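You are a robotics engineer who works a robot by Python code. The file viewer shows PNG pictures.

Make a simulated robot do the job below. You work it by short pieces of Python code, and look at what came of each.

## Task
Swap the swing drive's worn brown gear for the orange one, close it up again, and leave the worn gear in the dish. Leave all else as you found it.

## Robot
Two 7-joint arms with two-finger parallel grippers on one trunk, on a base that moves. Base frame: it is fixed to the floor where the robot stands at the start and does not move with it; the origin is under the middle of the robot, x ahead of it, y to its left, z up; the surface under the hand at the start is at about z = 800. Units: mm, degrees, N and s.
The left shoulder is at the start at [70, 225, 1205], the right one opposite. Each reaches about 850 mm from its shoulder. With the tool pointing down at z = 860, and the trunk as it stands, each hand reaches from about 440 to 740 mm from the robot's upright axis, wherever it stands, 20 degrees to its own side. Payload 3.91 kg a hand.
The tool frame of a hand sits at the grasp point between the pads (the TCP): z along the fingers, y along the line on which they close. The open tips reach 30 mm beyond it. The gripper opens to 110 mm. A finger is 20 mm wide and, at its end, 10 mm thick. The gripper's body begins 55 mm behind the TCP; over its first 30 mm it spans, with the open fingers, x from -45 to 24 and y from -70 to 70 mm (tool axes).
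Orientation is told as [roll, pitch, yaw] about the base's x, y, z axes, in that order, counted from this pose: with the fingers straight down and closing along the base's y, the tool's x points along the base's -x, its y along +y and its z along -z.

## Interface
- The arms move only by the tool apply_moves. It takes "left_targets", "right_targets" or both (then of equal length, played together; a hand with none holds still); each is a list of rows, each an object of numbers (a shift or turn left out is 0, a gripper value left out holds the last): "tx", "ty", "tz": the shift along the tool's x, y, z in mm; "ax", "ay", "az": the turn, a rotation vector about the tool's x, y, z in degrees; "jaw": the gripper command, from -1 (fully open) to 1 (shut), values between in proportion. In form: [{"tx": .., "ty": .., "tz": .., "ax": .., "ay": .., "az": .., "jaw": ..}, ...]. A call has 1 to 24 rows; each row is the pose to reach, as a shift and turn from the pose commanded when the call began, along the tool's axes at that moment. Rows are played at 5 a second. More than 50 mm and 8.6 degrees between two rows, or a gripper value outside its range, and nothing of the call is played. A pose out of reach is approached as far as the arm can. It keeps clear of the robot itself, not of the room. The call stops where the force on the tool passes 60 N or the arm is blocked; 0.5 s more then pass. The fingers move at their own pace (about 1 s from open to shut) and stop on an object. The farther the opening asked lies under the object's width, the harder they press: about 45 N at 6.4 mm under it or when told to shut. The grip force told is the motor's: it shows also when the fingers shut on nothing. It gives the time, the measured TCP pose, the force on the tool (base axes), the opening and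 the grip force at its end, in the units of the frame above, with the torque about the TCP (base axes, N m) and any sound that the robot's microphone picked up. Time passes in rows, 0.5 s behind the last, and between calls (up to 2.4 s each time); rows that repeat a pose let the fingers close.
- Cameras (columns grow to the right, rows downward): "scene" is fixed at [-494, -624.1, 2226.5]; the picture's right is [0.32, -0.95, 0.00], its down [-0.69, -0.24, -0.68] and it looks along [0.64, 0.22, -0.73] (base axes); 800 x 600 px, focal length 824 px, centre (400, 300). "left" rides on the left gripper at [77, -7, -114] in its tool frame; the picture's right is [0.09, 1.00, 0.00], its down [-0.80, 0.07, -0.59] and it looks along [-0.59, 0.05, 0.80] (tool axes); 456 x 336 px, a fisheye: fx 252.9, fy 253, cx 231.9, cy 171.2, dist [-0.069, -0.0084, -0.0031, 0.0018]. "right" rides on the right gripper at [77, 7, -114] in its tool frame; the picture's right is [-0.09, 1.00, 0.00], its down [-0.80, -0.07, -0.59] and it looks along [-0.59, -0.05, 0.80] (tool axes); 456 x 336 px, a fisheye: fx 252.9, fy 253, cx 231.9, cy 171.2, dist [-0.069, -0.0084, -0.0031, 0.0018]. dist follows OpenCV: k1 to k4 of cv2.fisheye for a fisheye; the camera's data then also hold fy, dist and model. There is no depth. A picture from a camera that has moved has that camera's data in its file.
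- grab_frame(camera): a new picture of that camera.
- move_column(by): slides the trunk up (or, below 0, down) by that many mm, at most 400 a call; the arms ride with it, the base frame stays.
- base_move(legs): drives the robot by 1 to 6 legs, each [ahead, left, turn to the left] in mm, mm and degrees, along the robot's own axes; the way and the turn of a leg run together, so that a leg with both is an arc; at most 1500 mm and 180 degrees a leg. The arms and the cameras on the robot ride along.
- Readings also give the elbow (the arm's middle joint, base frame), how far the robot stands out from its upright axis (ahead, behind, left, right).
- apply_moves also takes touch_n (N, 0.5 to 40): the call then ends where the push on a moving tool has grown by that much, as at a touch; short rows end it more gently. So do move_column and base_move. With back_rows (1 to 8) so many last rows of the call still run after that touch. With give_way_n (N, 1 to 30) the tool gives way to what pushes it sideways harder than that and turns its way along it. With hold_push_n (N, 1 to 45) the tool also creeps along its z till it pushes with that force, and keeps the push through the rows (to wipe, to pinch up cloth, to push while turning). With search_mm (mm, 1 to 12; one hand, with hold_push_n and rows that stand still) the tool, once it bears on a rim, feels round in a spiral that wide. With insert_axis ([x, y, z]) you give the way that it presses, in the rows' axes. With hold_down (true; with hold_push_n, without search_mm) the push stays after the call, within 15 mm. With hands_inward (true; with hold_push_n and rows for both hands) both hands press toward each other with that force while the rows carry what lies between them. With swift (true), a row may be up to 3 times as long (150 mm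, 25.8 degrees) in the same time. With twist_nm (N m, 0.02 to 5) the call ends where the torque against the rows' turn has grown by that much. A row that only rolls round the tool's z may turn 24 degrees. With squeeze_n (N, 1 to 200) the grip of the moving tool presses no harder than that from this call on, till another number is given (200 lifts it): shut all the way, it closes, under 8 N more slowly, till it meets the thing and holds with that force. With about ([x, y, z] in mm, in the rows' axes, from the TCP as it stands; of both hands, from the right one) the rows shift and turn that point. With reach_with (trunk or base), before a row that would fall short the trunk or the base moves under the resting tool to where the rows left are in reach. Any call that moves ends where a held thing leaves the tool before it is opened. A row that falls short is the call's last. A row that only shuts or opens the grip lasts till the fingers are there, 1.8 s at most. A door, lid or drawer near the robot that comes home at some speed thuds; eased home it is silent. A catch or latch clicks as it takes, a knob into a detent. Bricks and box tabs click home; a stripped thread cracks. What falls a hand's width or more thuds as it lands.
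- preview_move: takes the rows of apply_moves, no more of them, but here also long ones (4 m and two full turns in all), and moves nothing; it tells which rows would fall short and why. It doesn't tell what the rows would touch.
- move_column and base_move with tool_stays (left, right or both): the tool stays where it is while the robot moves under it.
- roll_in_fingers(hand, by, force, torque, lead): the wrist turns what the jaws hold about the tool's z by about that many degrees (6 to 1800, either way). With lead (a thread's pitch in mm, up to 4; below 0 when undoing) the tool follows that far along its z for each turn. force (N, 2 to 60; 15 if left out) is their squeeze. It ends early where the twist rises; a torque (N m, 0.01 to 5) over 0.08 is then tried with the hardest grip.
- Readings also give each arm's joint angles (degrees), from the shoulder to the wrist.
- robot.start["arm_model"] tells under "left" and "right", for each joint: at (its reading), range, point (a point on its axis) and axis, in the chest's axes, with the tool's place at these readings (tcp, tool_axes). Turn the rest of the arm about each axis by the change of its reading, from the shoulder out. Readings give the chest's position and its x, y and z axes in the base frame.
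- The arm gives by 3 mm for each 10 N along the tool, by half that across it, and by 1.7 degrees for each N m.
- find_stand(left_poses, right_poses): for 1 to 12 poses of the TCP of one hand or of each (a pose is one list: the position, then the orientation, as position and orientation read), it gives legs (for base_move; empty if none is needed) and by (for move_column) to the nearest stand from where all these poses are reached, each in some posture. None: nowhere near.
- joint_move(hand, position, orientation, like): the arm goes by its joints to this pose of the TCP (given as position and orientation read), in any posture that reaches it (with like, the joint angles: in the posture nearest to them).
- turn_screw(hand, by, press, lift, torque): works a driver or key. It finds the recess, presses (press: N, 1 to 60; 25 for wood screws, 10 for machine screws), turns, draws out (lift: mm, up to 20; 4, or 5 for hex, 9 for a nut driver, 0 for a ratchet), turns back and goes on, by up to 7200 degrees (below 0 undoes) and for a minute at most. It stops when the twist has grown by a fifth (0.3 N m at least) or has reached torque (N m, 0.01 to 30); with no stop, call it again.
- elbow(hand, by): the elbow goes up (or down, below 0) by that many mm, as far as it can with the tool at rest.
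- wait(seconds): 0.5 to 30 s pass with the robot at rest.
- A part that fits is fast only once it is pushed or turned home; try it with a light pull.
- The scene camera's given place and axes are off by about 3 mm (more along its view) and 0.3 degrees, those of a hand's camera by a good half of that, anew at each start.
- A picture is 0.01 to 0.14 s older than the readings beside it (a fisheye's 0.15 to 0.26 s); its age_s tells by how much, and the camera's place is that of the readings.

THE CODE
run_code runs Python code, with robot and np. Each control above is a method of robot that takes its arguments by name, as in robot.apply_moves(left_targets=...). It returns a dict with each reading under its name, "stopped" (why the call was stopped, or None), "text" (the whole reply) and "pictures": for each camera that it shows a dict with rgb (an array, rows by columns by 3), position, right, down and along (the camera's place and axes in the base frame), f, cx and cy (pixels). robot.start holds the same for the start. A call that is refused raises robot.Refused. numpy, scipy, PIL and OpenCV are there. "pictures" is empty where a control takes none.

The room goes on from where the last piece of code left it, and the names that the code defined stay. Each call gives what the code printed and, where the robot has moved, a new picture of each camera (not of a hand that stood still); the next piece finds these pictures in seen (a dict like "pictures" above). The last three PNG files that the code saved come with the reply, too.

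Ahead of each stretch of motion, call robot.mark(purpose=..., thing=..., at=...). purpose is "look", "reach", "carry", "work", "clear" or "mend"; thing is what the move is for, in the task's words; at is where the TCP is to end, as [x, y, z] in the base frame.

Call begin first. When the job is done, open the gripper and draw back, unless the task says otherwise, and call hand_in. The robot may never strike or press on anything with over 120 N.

Request:
begin()

```text
The code runs in /workdir/runs/start0.
time_s: 0.0
left_position: [301.6, -62.1, 1000.5]
left_orientation: [0.1, 0.1, 0.0]
left_ft_force: [0.2, 0.2, 0.9]
left_moment: [0.02, 0.0, -0.03]
left_width: 110.0
left_grasp_force: 0.2
left_joint angles: [153.5, -9.9, -124.0, 120.3, -20.3, 34.7, -137.0]
left_elbow: [208.8, 156.1, 1462.2]
right_position: [342.1, -397.4, 1026.2]
right_orientation: [0.1, 0.1, 0.0]
right_ft_force: [0.0, 0.3, 0.0]
right_moment: [-0.04, 0.0, 0.05]
right_width: 110.0
right_grasp_force: 0.0
right_joint angles: [6.7, 126.9, -10.1, 126.8, -64.8, 27.4, 127.5]
right_elbow: [65.2, -467.3, 1383.3]
trunk travel left (down, up): [-700.0, 240.0]
robot x, y, heading: [3.0, 1.6, -0.1]
stands out: [395.0, 265.0, 286.0, 549.0]
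chest position: [3.2, -2.8, 1205.2]
chest axes: [[1.0, 0.0, -0.0026], [0.0, 1.0, 0.0022], [0.0026, -0.0022, 1.0]]
at 0 s; pictures: scene, right, left
```

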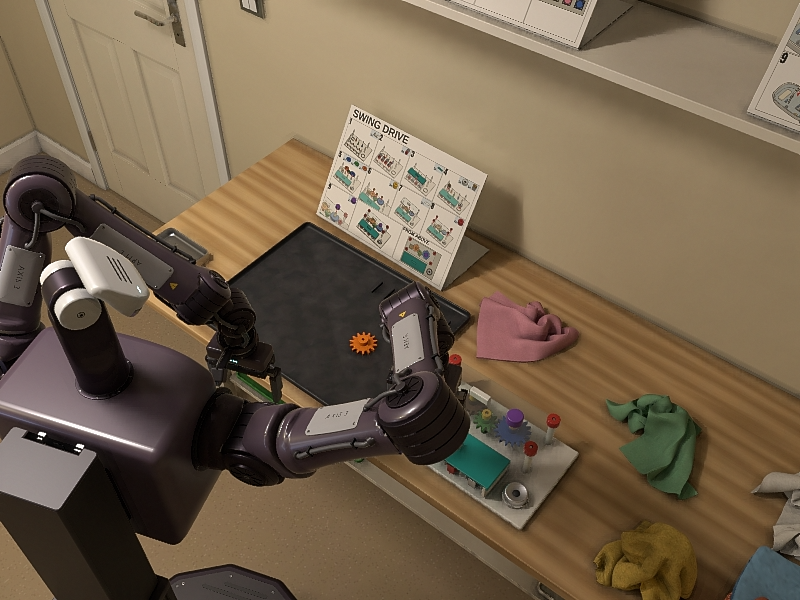

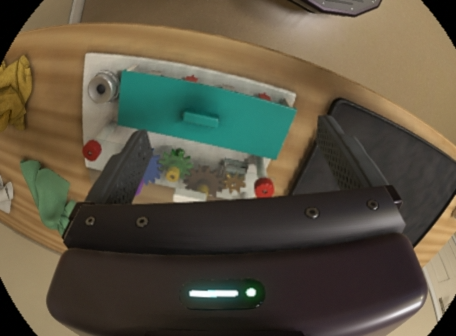

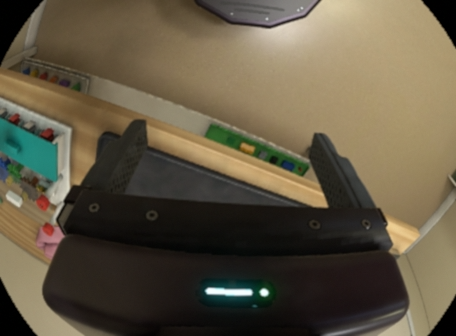

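```python
from PIL import Image
import cv2, json
st=robot.start
print(st.keys())
for k,v in st['pictures'].items():
    print(k,{a:(b if a!='rgb' else b.shape) for a,b in v.items()})
def crop(p,box,s,name):
    im=Image.fromarray(np.asarray(p['rgb']).astype(np.uint8)).crop(box)
    im=im.resize((int(im.width*s),int(im.height*s)),Image.LANCZOS); im.save(name); return im
P=st['pictures']
crop(P['scene'],(305,95,505,305),5,'a.png')
crop(P['scene'],(410,330,600,540),5,'b.png')
crop(P['right'],(60,30,320,220),4,'c.png')
print(st['arm_model'])
```

```text
dict_keys(['stopped', 'text', 'time_s', 'left_position', 'left_orientation', 'left_ft_force', 'left_moment', 'left_width', 'left_grasp_force', 'left_joint angles', 'left_elbow', 'right_position', 'right_orientation', 'right_ft_force', 'right_moment', 'right_width', 'right_grasp_force', 'right_joint angles', 'right_elbow', 'trunk travel left (down, up)', 'robot x, y, heading', 'stands out', 'chest position', 'chest axes', 'pictures', 'arm_model'])
scene {'position': array([-494. , -624.1, 2226.5]), 'right': array([ 0.321 , -0.9471,  0.    ]), 'down': array([-0.6942, -0.2353, -0.6802]), 'along': array([ 0.6442,  0.2184, -0.733 ]), 'f': 824.2, 'cx': 400.0, 'cy': 300.0, 'age_s': 0.067, 'rgb': (600, 800, 3)}
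right {'position': array([ 266.9, -391.7, 1142.5]), 'right': array([8.770e-02, 9.961e-01, 1.000e-04]), 'down': array([ 0.8018, -0.0707,  0.5934]), 'along': array([ 0.5911, -0.0519, -0.8049]), 'f': 252.9, 'cx': 231.9, 'cy': 171.2, 'fy': 253.0, 'dist': array([-0.069 , -0.0084, -0.0031,  0.0018]), 'model': 'fisheye', 'age_s': 0.158, 'rgb': (336, 456, 3)}
left {'position': array([ 224. ,  -70.3, 1115.5]), 'right': array([-0.0886,  0.9961,  0.0016]), 'down': array([0.8012, 0.0704, 0.5943]), 'along': array([ 0.5918,  0.0539, -0.8042]), 'f': 252.9, 'cx': 231.9, 'cy': 171.2, 'fy': 253.0, 'dist': array([-0.069 , -0.0084, -0.0031,  0.0018]), 'model': 'fisheye', 'age_s': 0.222, 'rgb': (336, 456, 3)}
{'left': {'at': [153.47, -9.88, -124.04, 120.29, -20.27, 34.71, -137.01], 'range': [[-66.0, 170.0], [-23.0, 147.0], [-147.0, 147.0], [2.0, 144.0], [-84.0, 84.0], [-115.0, 115.0], [-172.0, 172.0]], 'point': [[66.9, 157.6, 0.0], [66.9, 227.6, -0.1], [106.3, 212.3, 79.3], [207.0, 160.4, 257.3], [263.9, -27.5, 49.7], [295.4, -56.8, -11.8], [295.6, -57.0, -66.8]], 'axis': [[0.0, -1.0, 0.0022], [-0.8959, 0.001, 0.4443], [-0.4377, 0.1697, -0.8829], [0.785, 0.5509, -0.2833], [-0.599, 0.5587, -0.5736], [0.6818, 0.7315, 0.0005], [-0.004, 0.0031, 1.0]], 'slides': [False, False, False, False, False, False, False], 'tcp': [296.1, -57.4, -201.8], 'tool_axes': [[-1.0, -0.0001, -0.004], [-0.0001, 1.0, -0.0031], [0.004, -0.0031, -1.0]]}, 'right': {'at': [6.65, 126.88, -10.08, 126.82, -64.81, 27.42, 127.52], 'range': [[-66.0, 170.0], [-23.0, 147.0], [-147.0, 147.0], [2.0, 144.0], [-84.0, 84.0], [-115.0, 115.0], [-172.0, 172.0]], 'point': [[66.9, -152.4, 0.7], [66.9, -222.4, 0.8], [60.5, -294.3, 54.6], [65.4, -464.1, 179.7], [315.2, -365.7, 81.9], [336.5, -393.3, 15.5], [336.7, -393.5, -39.5]], 'axis': [[0.0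, -1.0, 0.0022], [-0.993, -0.0003, -0.1184], [-0.0711, -0.7986, 0.5977], [0.0806, 0.5926, 0.8014], [0.5389, -0.7023, 0.4651], [0.793, 0.6092, 0.0009], [0.0038, -0.0035, -1.0]], 'slides': [False, False, False, False, False, False, False], 'tcp': [337.2, -394.0, -174.5], 'tool_axes': [[-1.0, -0.0002, -0.0038], [-0.0002, 1.0, -0.0035], [0.0038, -0.0035, -1.0]]}}
at 0 s; pictures: a.png, b.png, c.png
```

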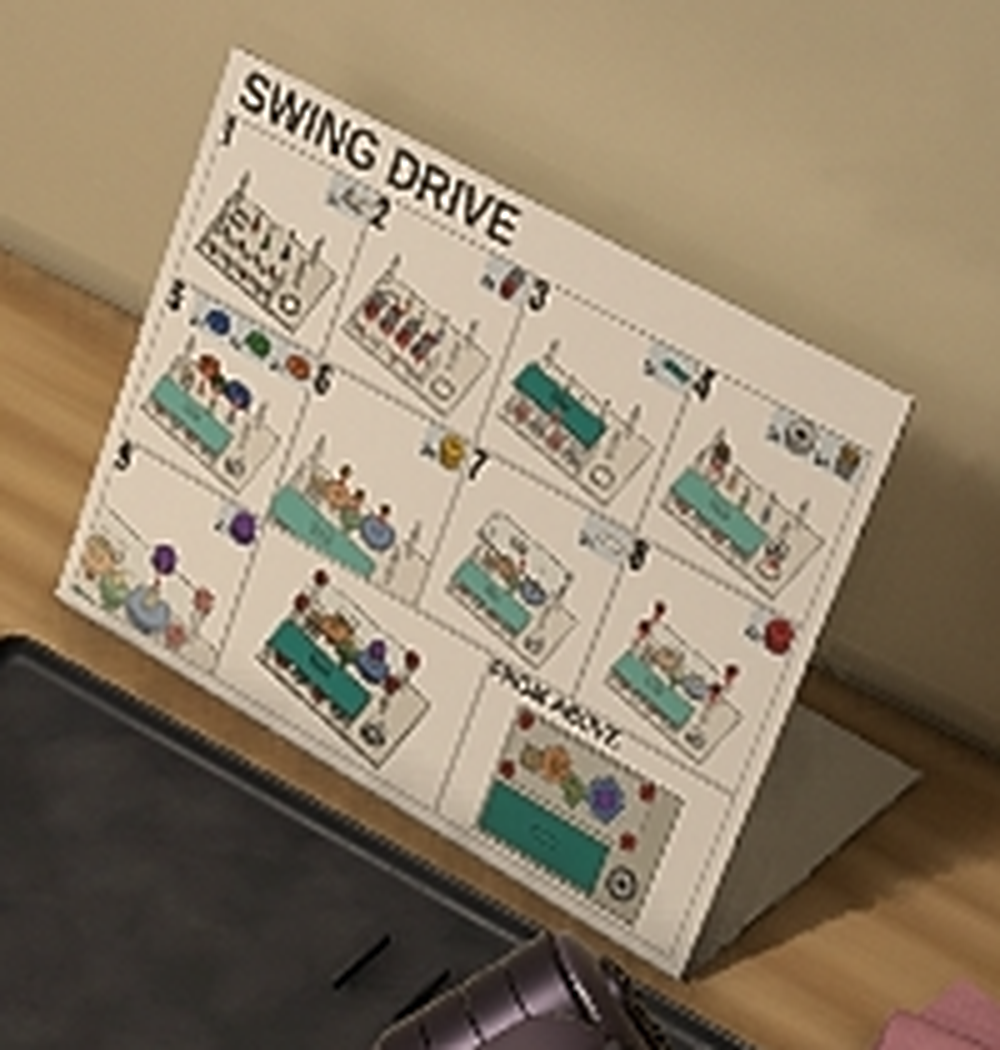

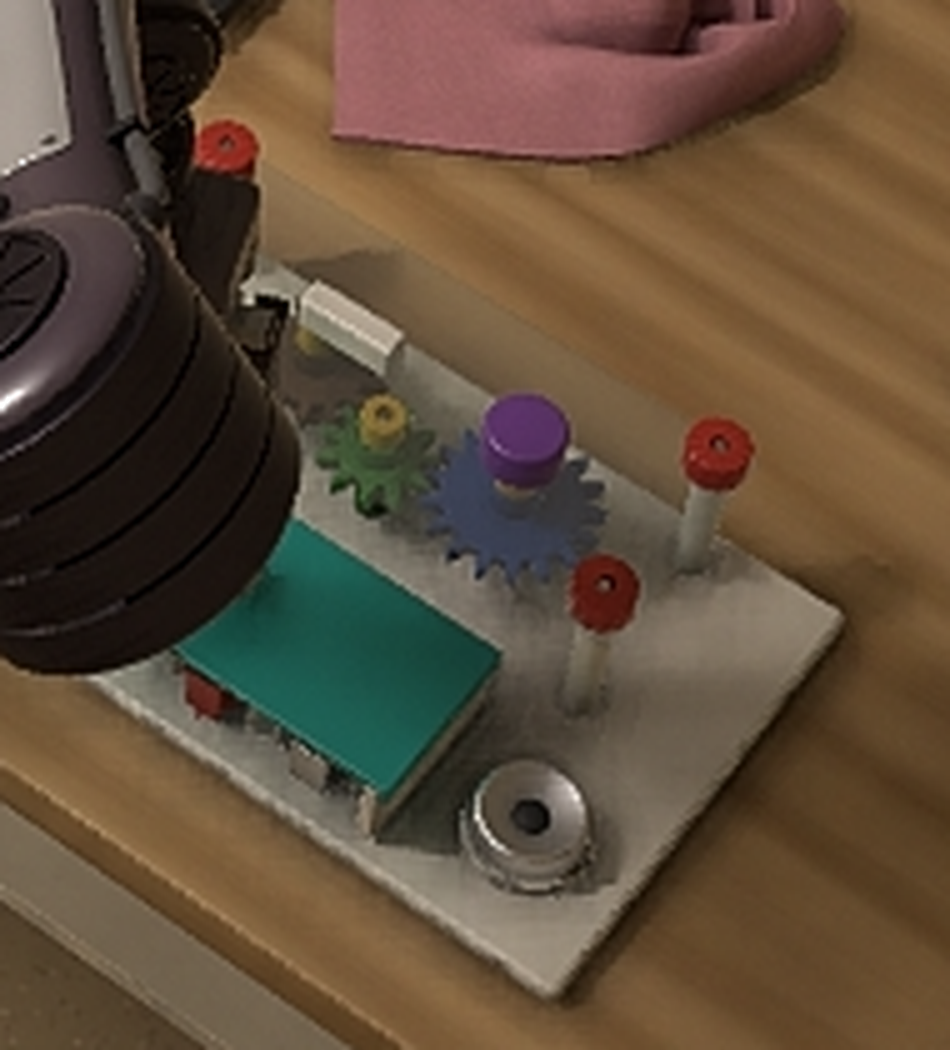

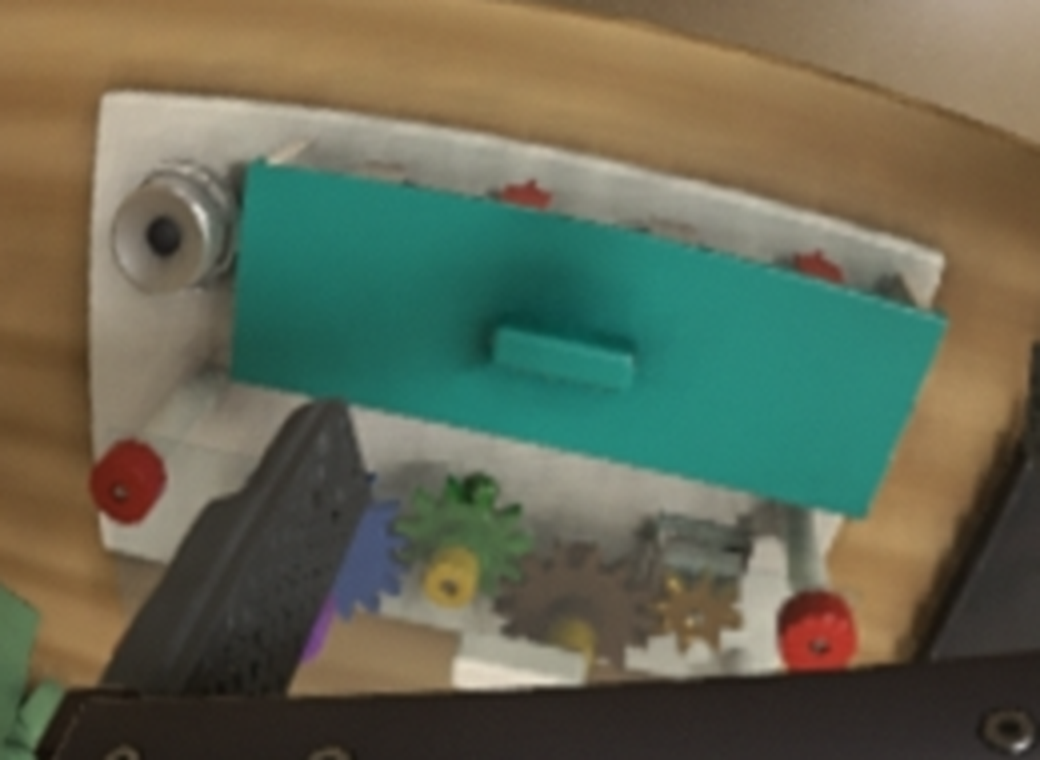

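```python
def avg(cam,n=8):
    ps=[robot.grab_frame(camera=cam) for i in range(n)]
    return ps
r=robot.grab_frame(camera='scene')
print(r.keys()); print(r['text'])
ps=[robot.grab_frame(camera='scene')['pictures']['scene'] for i in range(10)]
A=np.mean([p['rgb'].astype(float) for p in ps],0)
print(np.std([p['rgb'].astype(float) for p in ps],0).mean())
S0=dict(ps[0]); S0['rgb']=A
crop(S0,(345,105,495,215),8,'a.png')
crop(S0,(310,150,470,295),7,'b.png')
crop(S0,(140,200,480,480),3.5,'c.png')
```

```text
dict_keys(['stopped', 'text', 'taken', 'pictures'])
taken
0.7041271587726416
at 0 s; pictures: a.png, b.png, c.png
```

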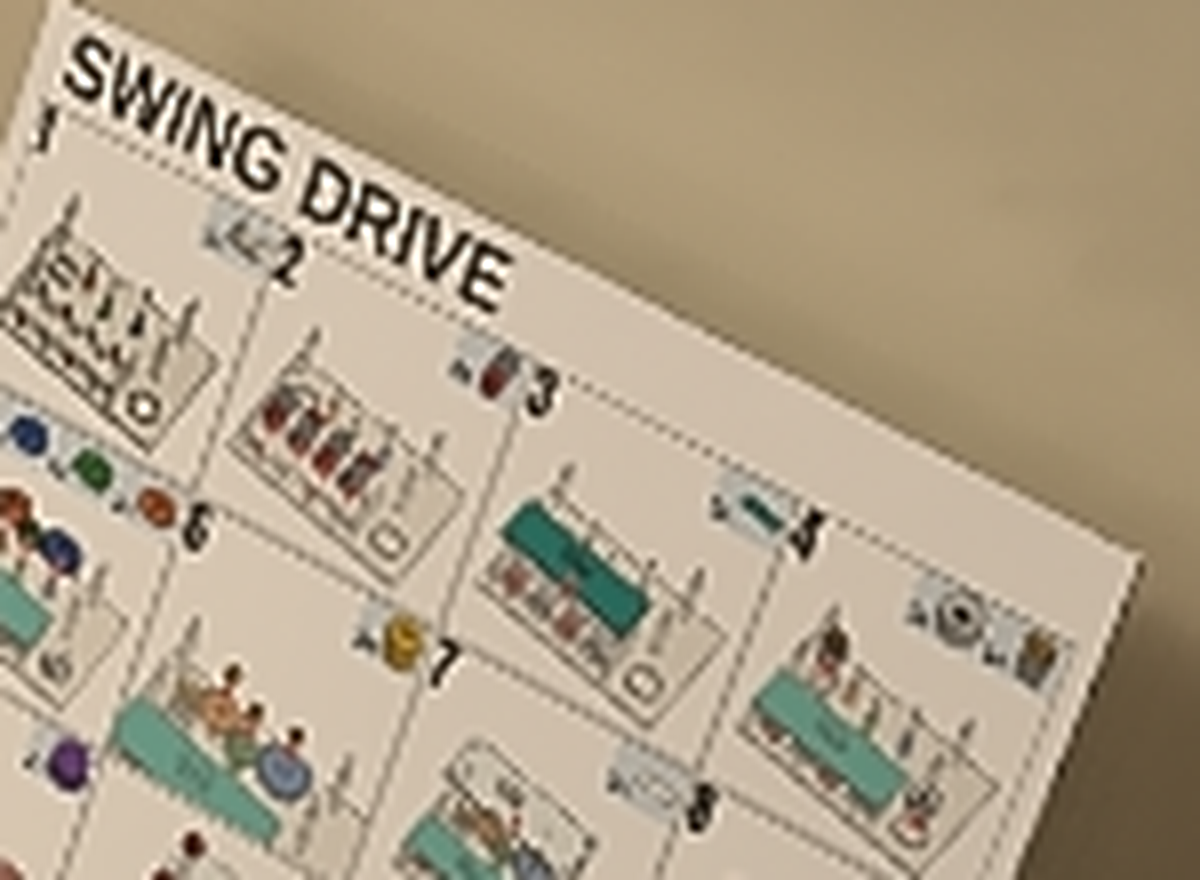

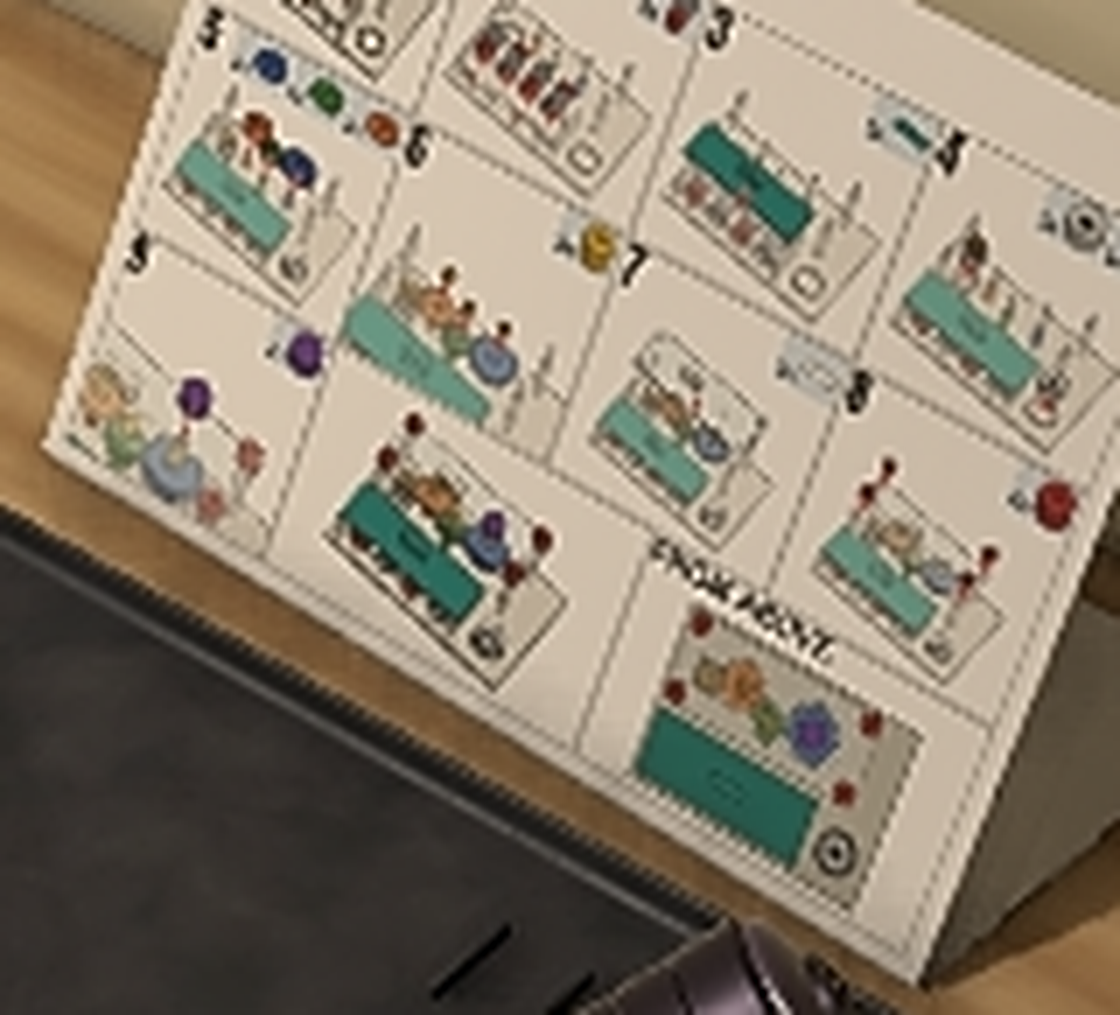

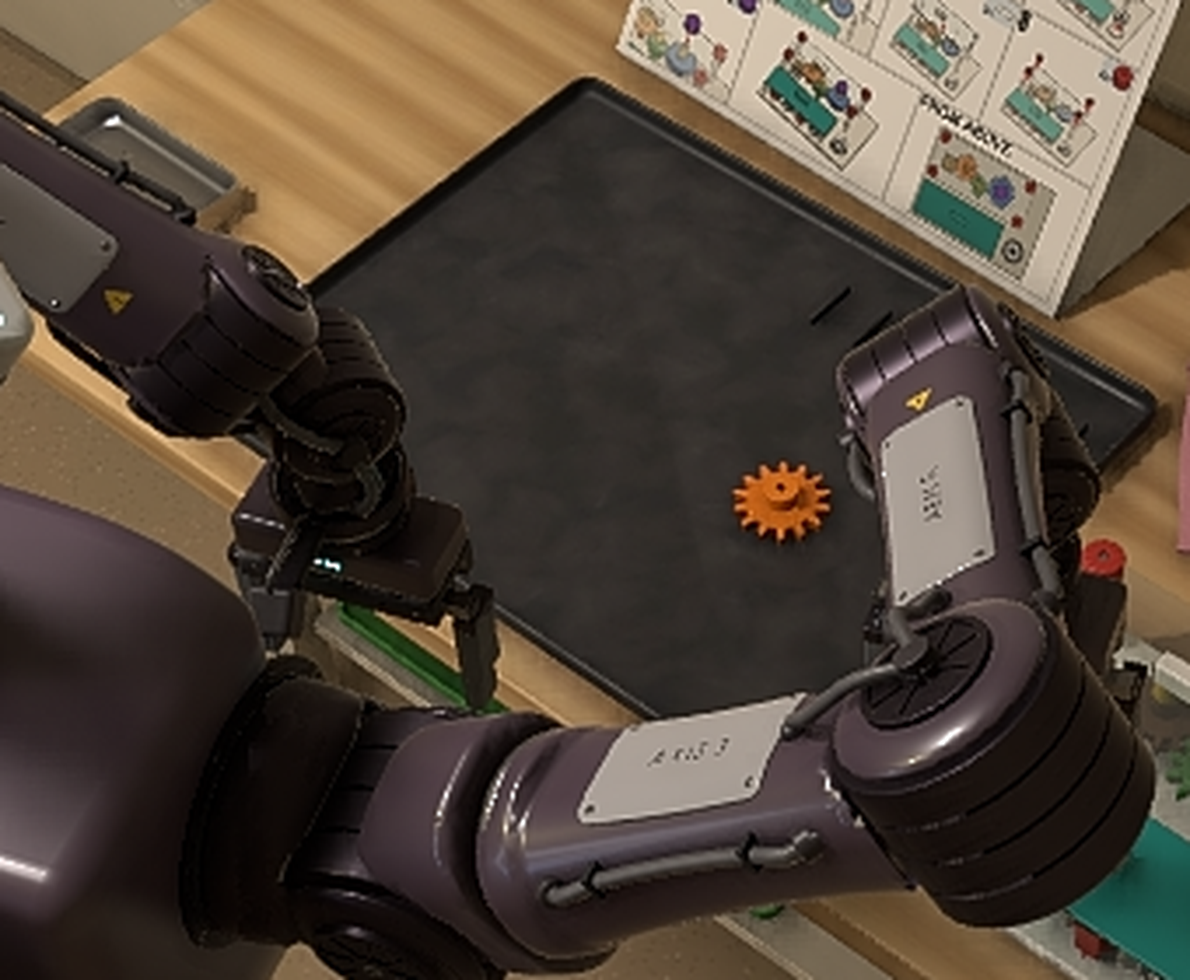

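```python
from scipy.spatial.transform import Rotation as Rot
from PIL import ImageDraw
np.set_printoptions(precision=1,suppress=True,linewidth=160)
def ray(p,u,v):
    x=(u-p['cx'])/p['f']; y=(v-p['cy'])/p.get('fy',p['f'])
    if p.get('model')=='fisheye':
        td=np.hypot(x,y); k=p['dist']; t=td
        for i in range(30):
            f=t*(1+k[0]*t**2+k[1]*t**4+k[2]*t**6+k[3]*t**8)-td
            df=1+3*k[0]*t**2+5*k[1]*t**4+7*k[2]*t**6+9*k[3]*t**8
            t-=f/df
        s=np.sin(t)/td if td>1e-9 else 1
        d=np.array([x*s,y*s,np.cos(t)])
    else: d=np.array([x,y,1.])
    w=d[0]*np.array(p['right'])+d[1]*np.array(p['down'])+d[2]*np.array(p['along'])
    return np.array(p['position'],float),w/np.linalg.norm(w)
def proj(p,X):
    X=np.atleast_2d(np.array(X,float))-np.array(p['position'])
    x=X@np.array(p['right']);y=X@np.array(p['down']);z=X@np.array(p['along'])
    if p.get('model')=='fisheye':
        r=np.hypot(x,y)+1e-12;t=np.arctan2(r,z);k=p['dist']
        td=t*(1+k[0]*t**2+k[1]*t**4+k[2]*t**6+k[3]*t**8)
        o=np.c_[p['cx']+p['f']*td*x/r,p['cy']+p['fy']*td*y/r]
    else: o=np.c_[p['cx']+p['f']*x/z,p['cy']+p['f']*y/z]
    return o if len(o)>1 else o[0]
def onz(p,u,v,z):
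    o,d=ray(p,u,v); return o+d*(z-o[2])/d[2]
def tri(*obs):
    A=np.zeros((3,3));b=np.zeros(3);R=[ray(*o) for o in obs]
    for o,d in R:
        M=np.eye(3)-np.outer(d,d);A+=M;b+=M@o
    X=np.linalg.solve(A,b)
    return X,np.array([np.linalg.norm(np.cross(X-o,d)) for o,d in R])
def c2p(box,s,x,y): return (box[0]+(x+.5)/s-.5, box[1]+(y+.5)/s-.5)
R0=P['right']
sb=lambda x,y:c2p((410,330),5,x,y)
rb=lambda x,y:c2p((60,30),4,x,y)
for n,a,b in [('red near right',(605,584),(120,491)),('yellow green',(384,412),(449,586)),('speaker',(532,817),(164,236)),('base near right',(553,985),(104,95)),('base far right',(842,612),(104,548)),('teal nr',(385,792),(247,163)),('teal fr',(500,655),(232,378))]:
    print(n,*tri((S0,*sb(*a)),(R0,*rb(*b))))
for n,uv in [('orange',(363,342)),('dish',(185,245)),('tray far left',(307,222)),('tray far right',(471,316)),('card bl',(317,214)),('card br',(441,290)),('table corner',(292,139))]:
    print(n,onz(S0,*uv,800))
def ortho(p,c,half,z,s,name=None,ang=0,grid=10,marks=()):
    # view from above: up = +x rotated by ang, right = -y
    n=int(2*half*s); g=(np.arange(n)+.5)/s-half
    U,V=np.meshgrid(g,g); a=np.radians(ang); ex=np.array([np.cos(a),np.sin(a)]); ey=np.array([-np.sin(a),np.cos(a)])
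    XY=np.array(c[:2])+(-V[...,None])*ex+(-U[...,None])*ey
    X=np.concatenate([XY,np.full((n,n,1),z)],2).reshape(-1,3)
    uv=proj(p,X).reshape(n,n,2).astype(np.float32)
    im=cv2.remap(np.asarray(p['rgb']).astype(np.float32),uv[...,0],uv[...,1],cv2.INTER_CUBIC)
    im=Image.fromarray(np.clip(im,0,255).astype(np.uint8))
    d=ImageDraw.Draw(im)
    if grid and ang==0:
        for x in np.arange(np.ceil((c[0]-half)/grid)*grid,c[0]+half,grid):
            v=(half-(x-c[0]))*s; d.line([(0,v),(8,v)],fill='cyan'); d.text((10,v-5),'%d'%x,fill='cyan')
        for y in np.arange(np.ceil((c[1]-half)/grid)*grid,c[1]+half,grid):
            u=(half-(y-c[1]))*s; d.line([(u,0),(u,8)],fill='cyan'); d.text((u-10,10),'%d'%y,fill='cyan')
    for m in marks:
        q=np.array(m[:2])-np.array(c[:2]); u=(half-q@ey)*s; v=(half-q@ex)*s
        d.line([(u-6,v),(u+6,v)],fill='cyan');d.line([(u,v-6),(u,v+6)],fill='cyan')
        if len(m)>2: d.ellipse([u-m[2]*s,v-m[2]*s,u+m[2]*s,v+m[2]*s],outline='cyan')
    if name: im.save(name)
    return im
ortho(S0,(550,-100),600,800,1,'a.png',grid=50)
ortho(R0,(400,-430),200,850,2.5,'b.png',grid=20)
```

```text
red near right [ 393.4 -583.3  905.1] [2.1 2.1]
yellow green [ 448.1 -483.5  895.6] [1. 1.]
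speaker [ 330.4 -578.8  836.2] [3.4 3.4]
base near right [ 272.8 -601.8  820.6] [2.6 2.6]
base far right [ 465.4 -672.5  823.5] [2.1 2.1]
teal nr [ 307.8 -526.   862.4] [3.9 3.9]
teal fr [ 378.4 -551.5  863.4] [3.2 3.2]
orange [ 610.6 -161.5  800. ]
dish [764.8 374.1 800. ]
tray far left [943.3 117.4 800. ]
tray far right [ 764.6 -371.3  800. ]
card bl [980.5 104.9 800. ]
card br [ 822.  -281.3  800. ]
table corner [1259.6  299.3  800. ]
at 0 s; pictures: a.png, b.png
```

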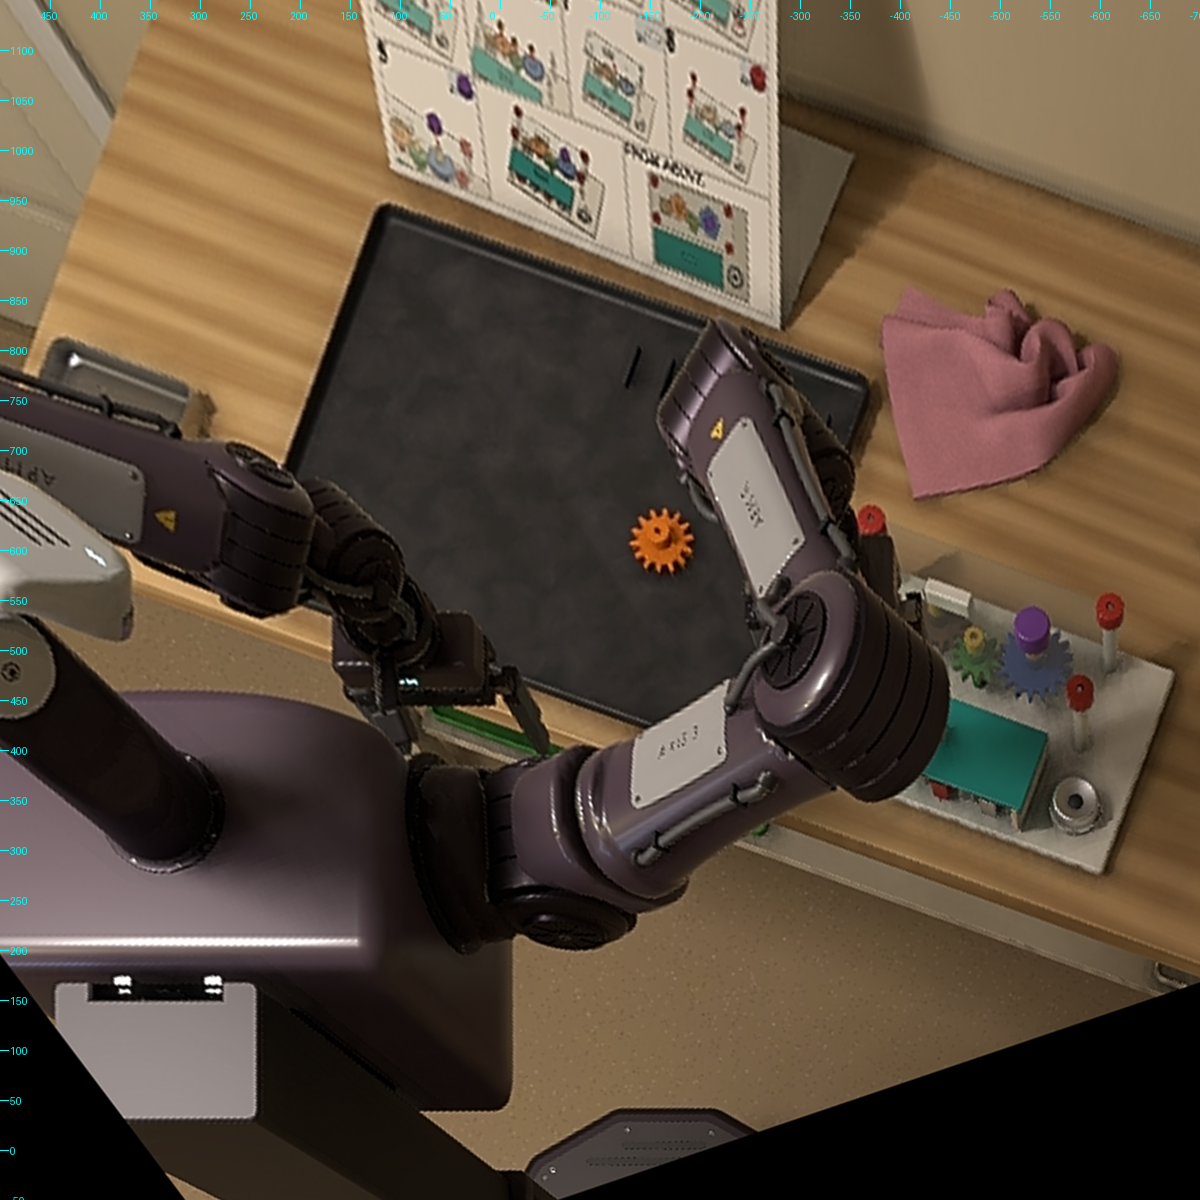

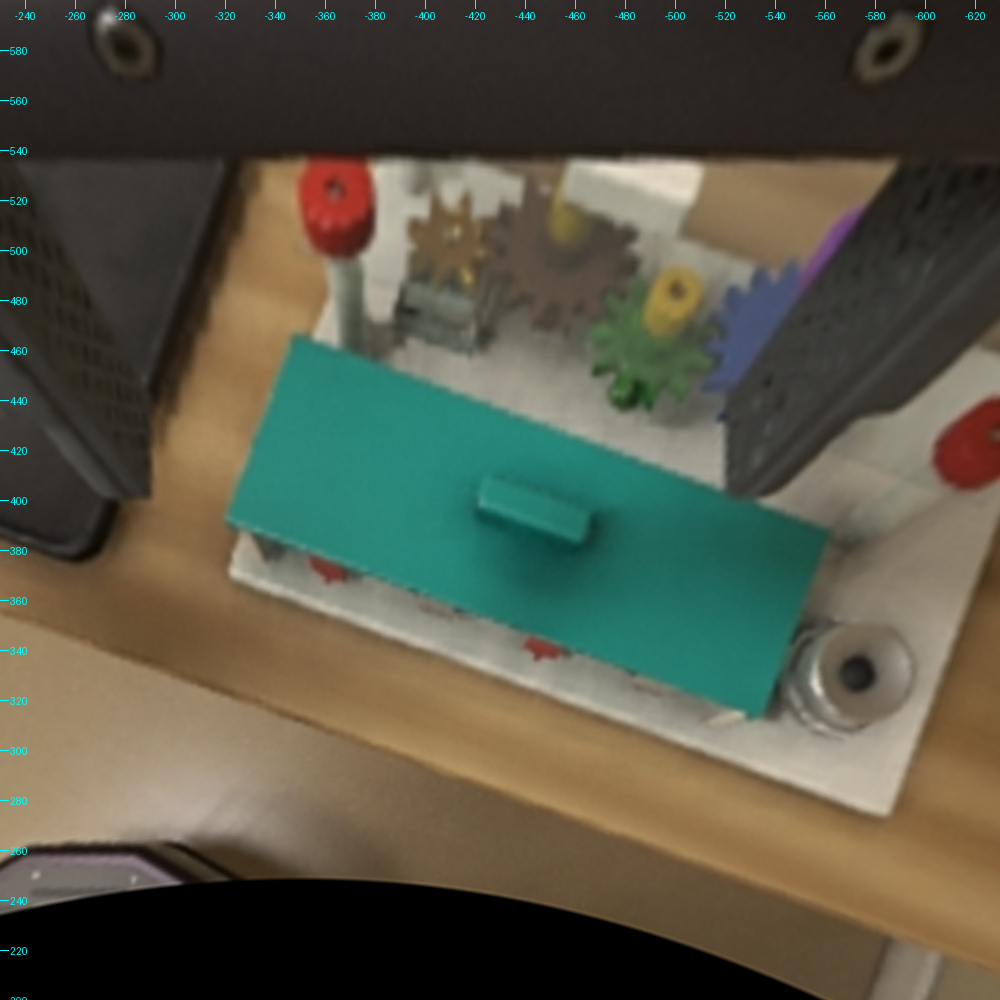

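```python
TH=-20.0
eu=np.array([np.cos(np.radians(TH)),np.sin(np.radians(TH))]); ev=np.array([-eu[1],eu[0]])
def W(u,v,z=None):
    p=u*eu+v*ev
    return p if z is None else np.r_[p,z]
def UV(X): return np.array([X[:2]@eu,X[:2]@ev]+([X[2]] if len(X)>2 else []))
for n,a,z in [('nut NR',(605,584),905),('nut FR',(718,443),905),('nut FL',(226,143),905),('knob',(526,425),920),('ycol g',(384,412),895),('handle a',(312,292),912),('handle b',(398,350),912)]:
    X=onz(S0,*sb(*a),z); print(n,X,UV(X))
for n,a,z in [('nut NR',(120,491),905),('nut NL',(820,645),905),('brown col',(575,635),878),('brown',(572,610),860),('pinion',(695,617),865),('ycol g',(449,586),895)]:
    X=onz(R0,*rb(*a),z); print(n,X,UV(X))
L=[[480,-440,900,0,0,-45],[480,-440,970,0,0,-45],[605,-162,845,0,0,-30],[717,378,850,0,0,20]]
Rr=[[393,-583,925,0,0,-20],[465,-609,925,0,0,-20],[475,-360,925,0,0,-20],[548,-386,925,0,0,-20],[500,-150,840,0,0,-20],[560,-230,840,0,0,-20]]
print(robot.find_stand(left_poses=L,right_poses=Rr))
crop(S0,(140,205,230,285),10,'a.png')
crop(P['left'],(0,0,456,336),2.5,'b.png')
```

```text
nut NR [ 390.9 -583.   905. ] [ 566.8 -414.2  905. ]
nut FR [ 467.5 -610.4  905. ] [ 648.1 -413.7  905. ]
nut FL [ 549.2 -389.2  905. ] [ 649.2 -177.9  905. ]
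knob [ 441.2 -539.2  920. ] [ 599.  -355.8  920. ]
ycol g [ 447.3 -483.5  895. ] [ 585.7 -301.4  895. ]
handle a [ 481.9 -443.7  912. ] [ 604.6 -252.1  912. ]
handle b [ 465.5 -483.1  912. ] [ 602.7 -294.7  912. ]
nut NR [ 395.8 -584.5  905. ] [ 571.9 -413.9  905. ]
nut NL [ 475.3 -368.9  905. ] [ 572.8 -184.1  905. ]
brown col [ 487.  -450.5  878. ] [ 611.7 -256.8  878. ]
brown [ 490.2 -453.7  860. ] [ 615.8 -258.7  860. ]
pinion [ 493.1 -409.5  865. ] [ 603.4 -216.1  865. ]
ycol g [ 449.7 -483.9  895. ] [ 588.1 -300.9  895. ]
{'stopped': None, 'text': 'legs: [[300.0, -225.0, 0.0], [0.0, 0.0, -15.0]]\nby: 200.0', 'legs': [[300.0, -225.0, 0.0], [0.0, 0.0, -15.0]], 'by': 200.0, 'pictures': {}}
at 0 s; pictures: scene, a.png, b.png
```

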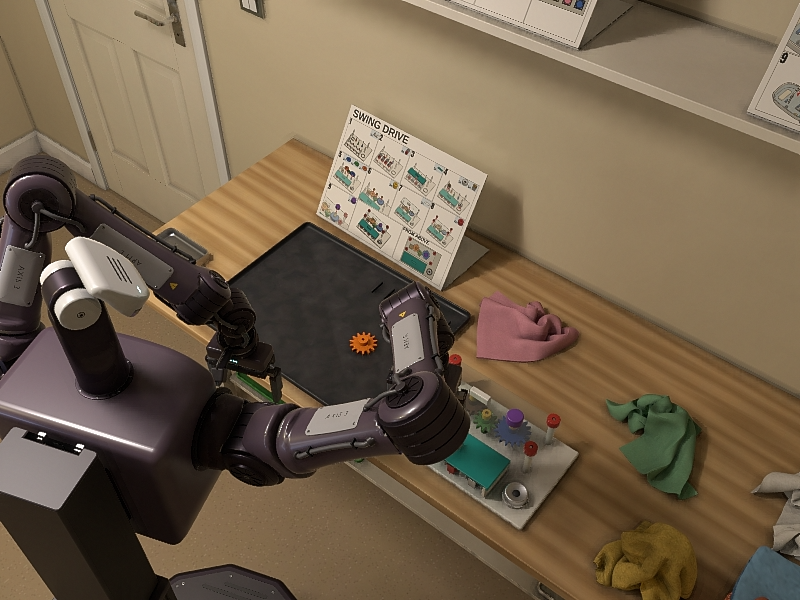

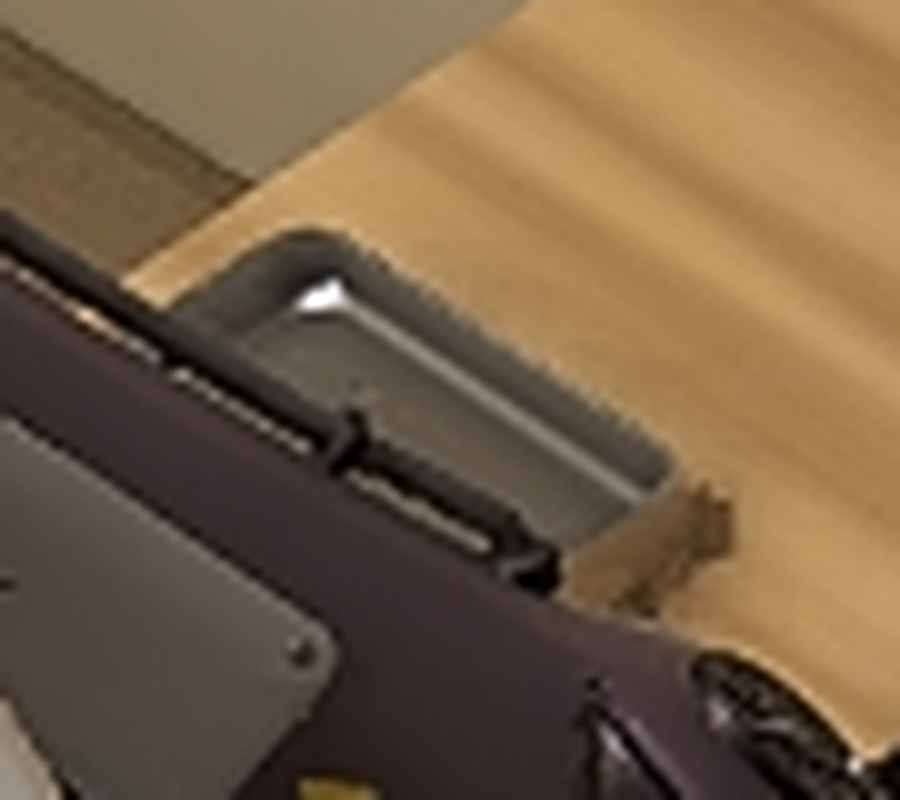

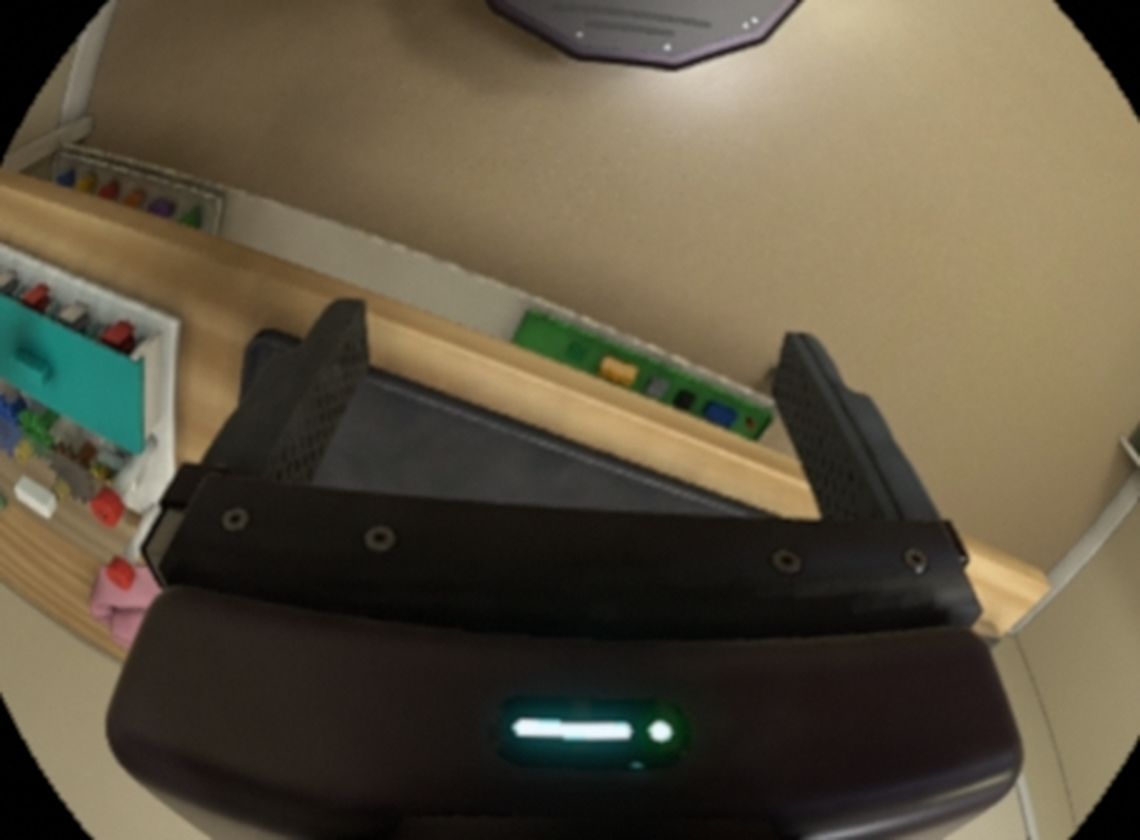

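```python
from scipy.optimize import least_squares
AM=st['arm_model']
def fk(hand,q):
    m=AM[hand]; R=np.eye(3); t=np.zeros(3); pts=[]
    for i in range(7):
        a=np.array(m['axis'][i]);a=a/np.linalg.norm(a);p=np.array(m['point'][i])
        pts.append(R@p+t)
        Ri=Rot.from_rotvec(a*np.radians(q[i]-m['at'][i])).as_matrix()
        t=t+R@(p-Ri@p); R=R@Ri
    return R@np.array(m['tcp'])+t, R@np.array(m['tool_axes']).T, np.array(pts)
D0=np.diag([-1.,1,-1])
def Rtool(o): return Rot.from_euler('xyz',o,degrees=True).as_matrix()@D0
def ik(hand,pos,o,base=(3.2,-2.8,0),cz=1205,q0=None,w=0.002):
    Rb=Rot.from_euler('z',base[2],degrees=True).as_matrix()
    p=Rb.T@(np.array(pos,float)-np.array([base[0],base[1],cz])); Rt=Rb.T@Rtool(o)
    rg=np.array(AM[hand]['range']); q0=np.array(AM[hand]['at'] if q0 is None else q0,float)
    def f(q):
        a,R,_=fk(hand,q)
        return np.r_[a-p,200*Rot.from_matrix(R@Rt.T).as_rotvec(),w*(q-q0)]
    s=least_squares(f,np.clip(q0,rg[:,0]+3.1,rg[:,1]-3.1),bounds=(rg[:,0]+3,rg[:,1]-3))
    return s.x,np.linalg.norm(s.fun[:6])
for bu,bv,hd in [(0,0,0),(60,-60,-20),(100,-60,-20),(100,-100,-20),(60,-200,-20)]:
    b=np.r_[W(bu,bv),hd]; print('base',bu,bv,hd,b)
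    for p in L:
        q,e=ik('left',p[:3],p[3:],b); print('  L',p,q,round(e,1))
    for p in Rr:
        q,e=ik('right',p[:3],p[3:],b); print('  R',p,q,round(e,1))
```

```text
base 0 0 0 [0. 0. 0.]
  L [480, -440, 900, 0, 0, -45] [ 110.   -20.  -128.9   69.9   -7.1   25.9 -169. ] 234.0
  L [480, -440, 970, 0, 0, -45] [ 117.9  -20.  -126.2   70.6   -7.3   30.4 -169. ] 218.3
  L [605, -162, 845, 0, 0, -30] [ 108.1  -20.  -144.    63.5  -20.3   29.6 -169. ] 129.8
  L [717, 378, 850, 0, 0, 20] [  72.9   23.9 -144.     5.    13.2   71.1 -169. ] 121.4
  R [393, -583, 925, 0, 0, -20] [-26.7 119.3 -10.4  85.6 -51.6  28.8 120.2] 0.0
  R [465, -609, 925, 0, 0, -20] [-50.7 129.9  -1.4  66.3 -40.2  43.6 126.3] 0.0
  R [475, -360, 925, 0, 0, -20] [-44.3 138.2  15.5 101.1 -45.4  24.9 157.3] 0.0
  R [548, -386, 925, 0, 0, -20] [-56.  144.   20.6  80.2 -46.2  34.1 150.9] 0.0
  R [500, -150, 840, 0, 0, -20] [-63.  144.   36.3 105.7 -38.1  10.9 169. ] 65.9
  R [560, -230, 840, 0, 0, -20] [-63.  144.   31.2  95.4 -36.3  15.  167.9] 55.4
base 60 -60 -20 [ 35.9 -76.9 -20. ]
  L [480, -440, 900, 0, 0, -45] [ 115.9  -20.  -144.    68.9  -12.8   37.3 -169. ] 86.2
  L [480, -440, 970, 0, 0, -45] [ 123.6  -20.  -144.    68.5   -9.2   46.  -169. ] 72.7
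  L [605, -162, 845, 0, 0, -30] [ 114.     1.4 -144.    91.   -41.6   12.2 -169. ] 106.6
  L [717, 378, 850, 0, 0, 20] [ 102.6   55.1 -144.    68.8  -55.5   -2.  -169. ] 191.8
  R [393, -583, 925, 0, 0, -20] [-48.7 144.   16.3  94.  -42.   29.5 139.2] 0.0
  R [465, -609, 925, 0, 0, -20] [-63.  144.   33.4  74.1 -54.   30.6 127.8] 10.4
  R [475, -360, 925, 0, 0, -20] [-63.  144.   52.4 105.7 -53.8  13.6 158.6] 48.8
  R [548, -386, 925, 0, 0, -20] [-63.  144.   49.9  97.6 -47.   15.  153.1] 81.9
  R [500, -150, 840, 0, 0, -20] [-63.  144.   47.1 121.3 -28.1   2.3 169. ] 188.2
  R [560, -230, 840, 0, 0, -20] [-63.  144.   45.  112.4 -28.8   5.1 164.4] 177.3
base 100 -60 -20 [ 73.4 -90.6 -20. ]
  L [480, -440, 900, 0, 0, -45] [ 118.6  -20.  -142.9   74.8  -12.2   35.9 -169. ] 76.2
  L [480, -440, 970, 0, 0, -45] [ 127.3  -20.  -140.5   75.3  -12.2   43.5 -169. ] 63.1
  L [605, -162, 845, 0, 0, -30] [ 116.3    1.4 -144.    97.7  -41.8   10.9 -169. ] 92.0
  L [717, 378, 850, 0, 0, 20] [ 105.7   59.3 -144.    78.2  -62.9  -10.6 -169. ] 193.1
  R [393, -583, 925, 0, 0, -20] [-42.8 139.6  13.5 103.3 -43.1  24.8 139.6] 0.0
  R [465, -609, 925, 0, 0, -20] [-56.8 144.   25.6  83.2 -49.5  31.  133.3] 0.0
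  R [475, -360, 925, 0, 0, -20] [-63.  144.   53.7 110.7 -56.7  12.4 162.5] 34.8
  R [548, -386, 925, 0, 0, -20] [-63.  144.   51.2 101.5 -50.6  14.4 155.7] 64.0
  R [500, -150, 840, 0, 0, -20] [-63.  144.   46.7 124.8 -28.1   1.1 169. ] 180.5
  R [560, -230, 840, 0, 0, -20] [-63.  144.   45.2 116.  -30.    4.1 166.6] 164.2
base 100 -100 -20 [  59.8 -128.2  -20. ]
  L [480, -440, 900, 0, 0, -45] [ 121.4  -20.  -144.    78.5  -14.4   35.5 -169. ] 62.0
  L [480, -440, 970, 0, 0, -45] [ 130.   -20.  -144.    78.1  -10.1   44.9 -169. ] 47.5
  L [605, -162, 845, 0, 0, -30] [ 116.1    5.5 -144.   100.8  -45.4    6.5 -169. ] 106.1
  L [717, 378, 850, 0, 0, 20] [ 101.7   58.7 -144.    69.5  -58.    -7.4 -169. ] 209.8
  R [393, -583, 925, 0, 0, -20] [-44.3 143.   17.3 105.9 -42.6  23.9 145.9] 0.0
  R [465, -609, 925, 0, 0, -20] [-59.9 144.   34.1  84.7 -55.   27.3 135.2] 0.0
  R [475, -360, 925, 0, 0, -20] [-63.  144.   55.1 113.  -53.1  11.2 165.7] 56.2
  R [548, -386, 925, 0, 0, -20] [-63.  144.   52.5 104.3 -47.5  12.9 159. ] 83.7
  R [500, -150, 840, 0, 0, -20] [-63.  144.   47.8 125.5 -25.9   0.7 169. ] 208.5
  R [560, -230, 840, 0, 0, -20] [-63.  144.   46.7 117.3 -28.2   3.6 168.2] 189.7
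base 60 -200 -20 [ -12.  -208.5  -20. ]
  L [480, -440, 900, 0, 0, -45] [ 125.1  -18.4 -144.    85.1  -26.6   29.2 -169. ] 82.2
  L [480, -440, 970, 0, 0, -45] [ 134.2  -17.1 -144.    86.1  -21.7   38.5 -169. ] 71.8
  L [605, -162, 845, 0, 0, -30] [ 112.7   14.7 -144.    99.   -53.5   -2.9 -169. ] 155.9
  L [717, 378, 850, 0, 0, 20] [  60.    61.1 -144.     5.    29.7   63.4 -169. ] 103.6
  R [393, -583, 925, 0, 0, -20] [-63.  144.   47.5  97.3 -60.6  18.2 148.1] 5.4
  R [465, -609, 925, 0, 0, -20] [-63.  144.   45.2  89.4 -52.7  19.9 143.6] 42.4
  R [475, -360, 925, 0, 0, -20] [-63.  144.   56.  113.2 -41.6   9.3 168.4] 126.5
  R [548, -386, 925, 0, 0, -20] [-63.  144.   53.9 106.1 -37.2  10.2 163. ] 154.8
  R [500, -150, 840, 0, 0, -20] [-63.  144.   50.9 124.  -21.7   1.  169. ] 288.9
  R [560, -230, 840, 0, 0, -20] [-63.  144.   49.6 116.8 -23.4   3.2 169. ] 269.6
at 0 s; pictures: none, as the robot has not moved
```

```python
rng=np.random.default_rng(0)
def margin(hand,q):
    rg=np.array(AM[hand]['range']); return np.minimum(q-rg[:,0],rg[:,1]-q).min()
def multi(hand,pos,o,b,cz=1205,n=25):
    rg=np.array(AM[hand]['range']); out=[]
    for i in range(n):
        q0=rg[:,0]+(rg[:,1]-rg[:,0])*(.1+.8*rng.random(7))
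        q,e=ik(hand,pos,o,b,cz,q0,w=0.0005)
        if e<1: out.append((margin(hand,q),q))
    out.sort(key=lambda t:-t[0]); return out
b=np.r_[W(80,-80),-20]
for hand,ps in [('left',[L[0],L[2],L[3]]),('right',[Rr[0],Rr[3],Rr[4]])]:
    for p in ps:
        o=multi(hand,p[:3],p[3:],b); print(hand,p,len(o))
        for m,q in o[:7]: print('    ',round(m),q,'elbow',fk(hand,q)[2][3])
```

```text
left [480, -440, 900, 0, 0, -45] 0
left [605, -162, 845, 0, 0, -30] 12
     22 [  98.8   19.1 -125.    77.4  -60.4   14.9  139.6] elbow [354.  310.5  33.5]
     14 [  91.7   22.3 -112.4   74.8  -69.5    7.1  133.4] elbow [351.6 324.4   1. ]
     8 [  85.6   23.8 -102.1   72.7  -75.8    0.3  129.3] elbow [348.2 330.9 -25.3]
     6 [  24.1   -1.6  -15.6   84.7   14.8 -109.1   -9. ] elbow [ 207.3  213.  -265.7]
     5 [ 81.8  24.3 -95.4  71.4 -79.5  -4.3 127.1] elbow [345.5 332.8 -41.8]
     3 [ 80.1  24.4 -92.5  70.9 -81.   -6.3 126.2] elbow [344.2 333.2 -48.9]
     3 [ 80.1  24.4 -92.5  70.9 -81.   -6.3 126.2] elbow [344.2 333.2 -48.9]
left [717, 378, 850, 0, 0, 20] 15
     23 [ 41.2  41.3  38.1  35.7 -41.5 -91.7  27.8] elbow [ 222.3  434.5 -153.4]
     21 [ 42.3  35.   29.7  40.5  30.3 -93.8 -34.9] elbow [ 241.7  407.5 -166.1]
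     21 [ 39.2  38.5  39.5  40.7 -30.  -93.8  17.1] elbow [ 222.8  423.8 -166.4]
     21 [ 41.9  35.   30.   41.1  28.8 -93.9 -33.5] elbow [ 240.5  407.4 -167.4]
     21 [ 38.7  37.7  39.4  42.  -25.5 -94.3  13.1] elbow [ 223.   420.5 -169.9]
     21 [ 40.6  34.9  31.3  42.7  23.  -94.5 -28.4] elbow [ 236.5  407.3 -171.5]
     20 [ 48.3  48.2  26.4  22.5 -57.1 -82.6  43.9] elbow [ 223.7  456.7 -115.7]
right [393, -583, 925, 0, 0, -20] 9
     3 [ 100.4   58.2 -107.6   93.1  -81.     5.1  124.5] elbow [ 239.2 -467.4   27.3]
     3 [ 100.4   58.2 -107.6   93.1  -81.     5.1  124.5] elbow [ 239.2 -467.4   27.3]
     3 [ 100.4   58.2 -107.6   93.1  -81.     5.1  124.5] elbow [ 239.2 -467.4   27.3]
     3 [-46.  144.   15.9 100.3 -41.3  26.9 142.9] elbow [ 256.7 -394.   158.8]
     3 [ 100.4   58.2 -107.6   93.1  -81.     5.1  124.5] elbow [ 239.2 -467.4   27.3]
     3 [ 100.4   58.2 -107.6   93.1  -81.     5.1  124.5] elbow [ 239.2 -467.4   27.3]
     3 [ 100.4   58.2 -107.6   93.1  -81.     5.1  124.5] elbow [ 239.2 -467.4   27.3]
right [548, -386, 925, 0, 0, -20] 3
     9 [ 100.6   15.3 -112.7   69.8  -74.7   16.6  144.7] elbow [ 357.5 -283.8   48.3]
     9 [ 100.3   15.4 -112.2   69.7  -75.    16.2  144.5] elbow [ 357.6 -284.2   47.1]
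     3 [  95.4   16.6 -103.4   67.4  -81.     9.5  141. ] elbow [ 359.2 -289.3   24.6]
right [500, -150, 840, 0, 0, -20] 19
     7 [  24.   -14.9  -47.4   78.8   28.2 -107.7   21.6] elbow [ 196.2 -131.8 -255.2]
     7 [  21.4  -15.9  -42.4   80.3   12.1 -106.9   33.1] elbow [ 185.3 -127.8 -258.9]
     7 [  25.2  -14.6  -49.3   77.9   34.5 -108.2   17.1] elbow [ 201.1 -132.5 -252.8]
     7 [  20.8  -16.3  -40.9   80.5    7.4 -106.8   36.4] elbow [ 182.7 -126.  -259.4]
     7 [  20.7  -16.5  -40.5   80.5    6.2 -106.8   37.3] elbow [ 182.1 -125.5 -259.5]
     6 [  20.4  -16.7  -39.7   80.6    3.5 -106.8   39.1] elbow [ 180.7 -124.3 -259.7]
     6 [  19.8  -17.5  -37.6   80.6   -2.7 -106.8   43.5] elbow [ 178.  -121.3 -259.7]
at 0 s; pictures: none, as the robot has not moved
```

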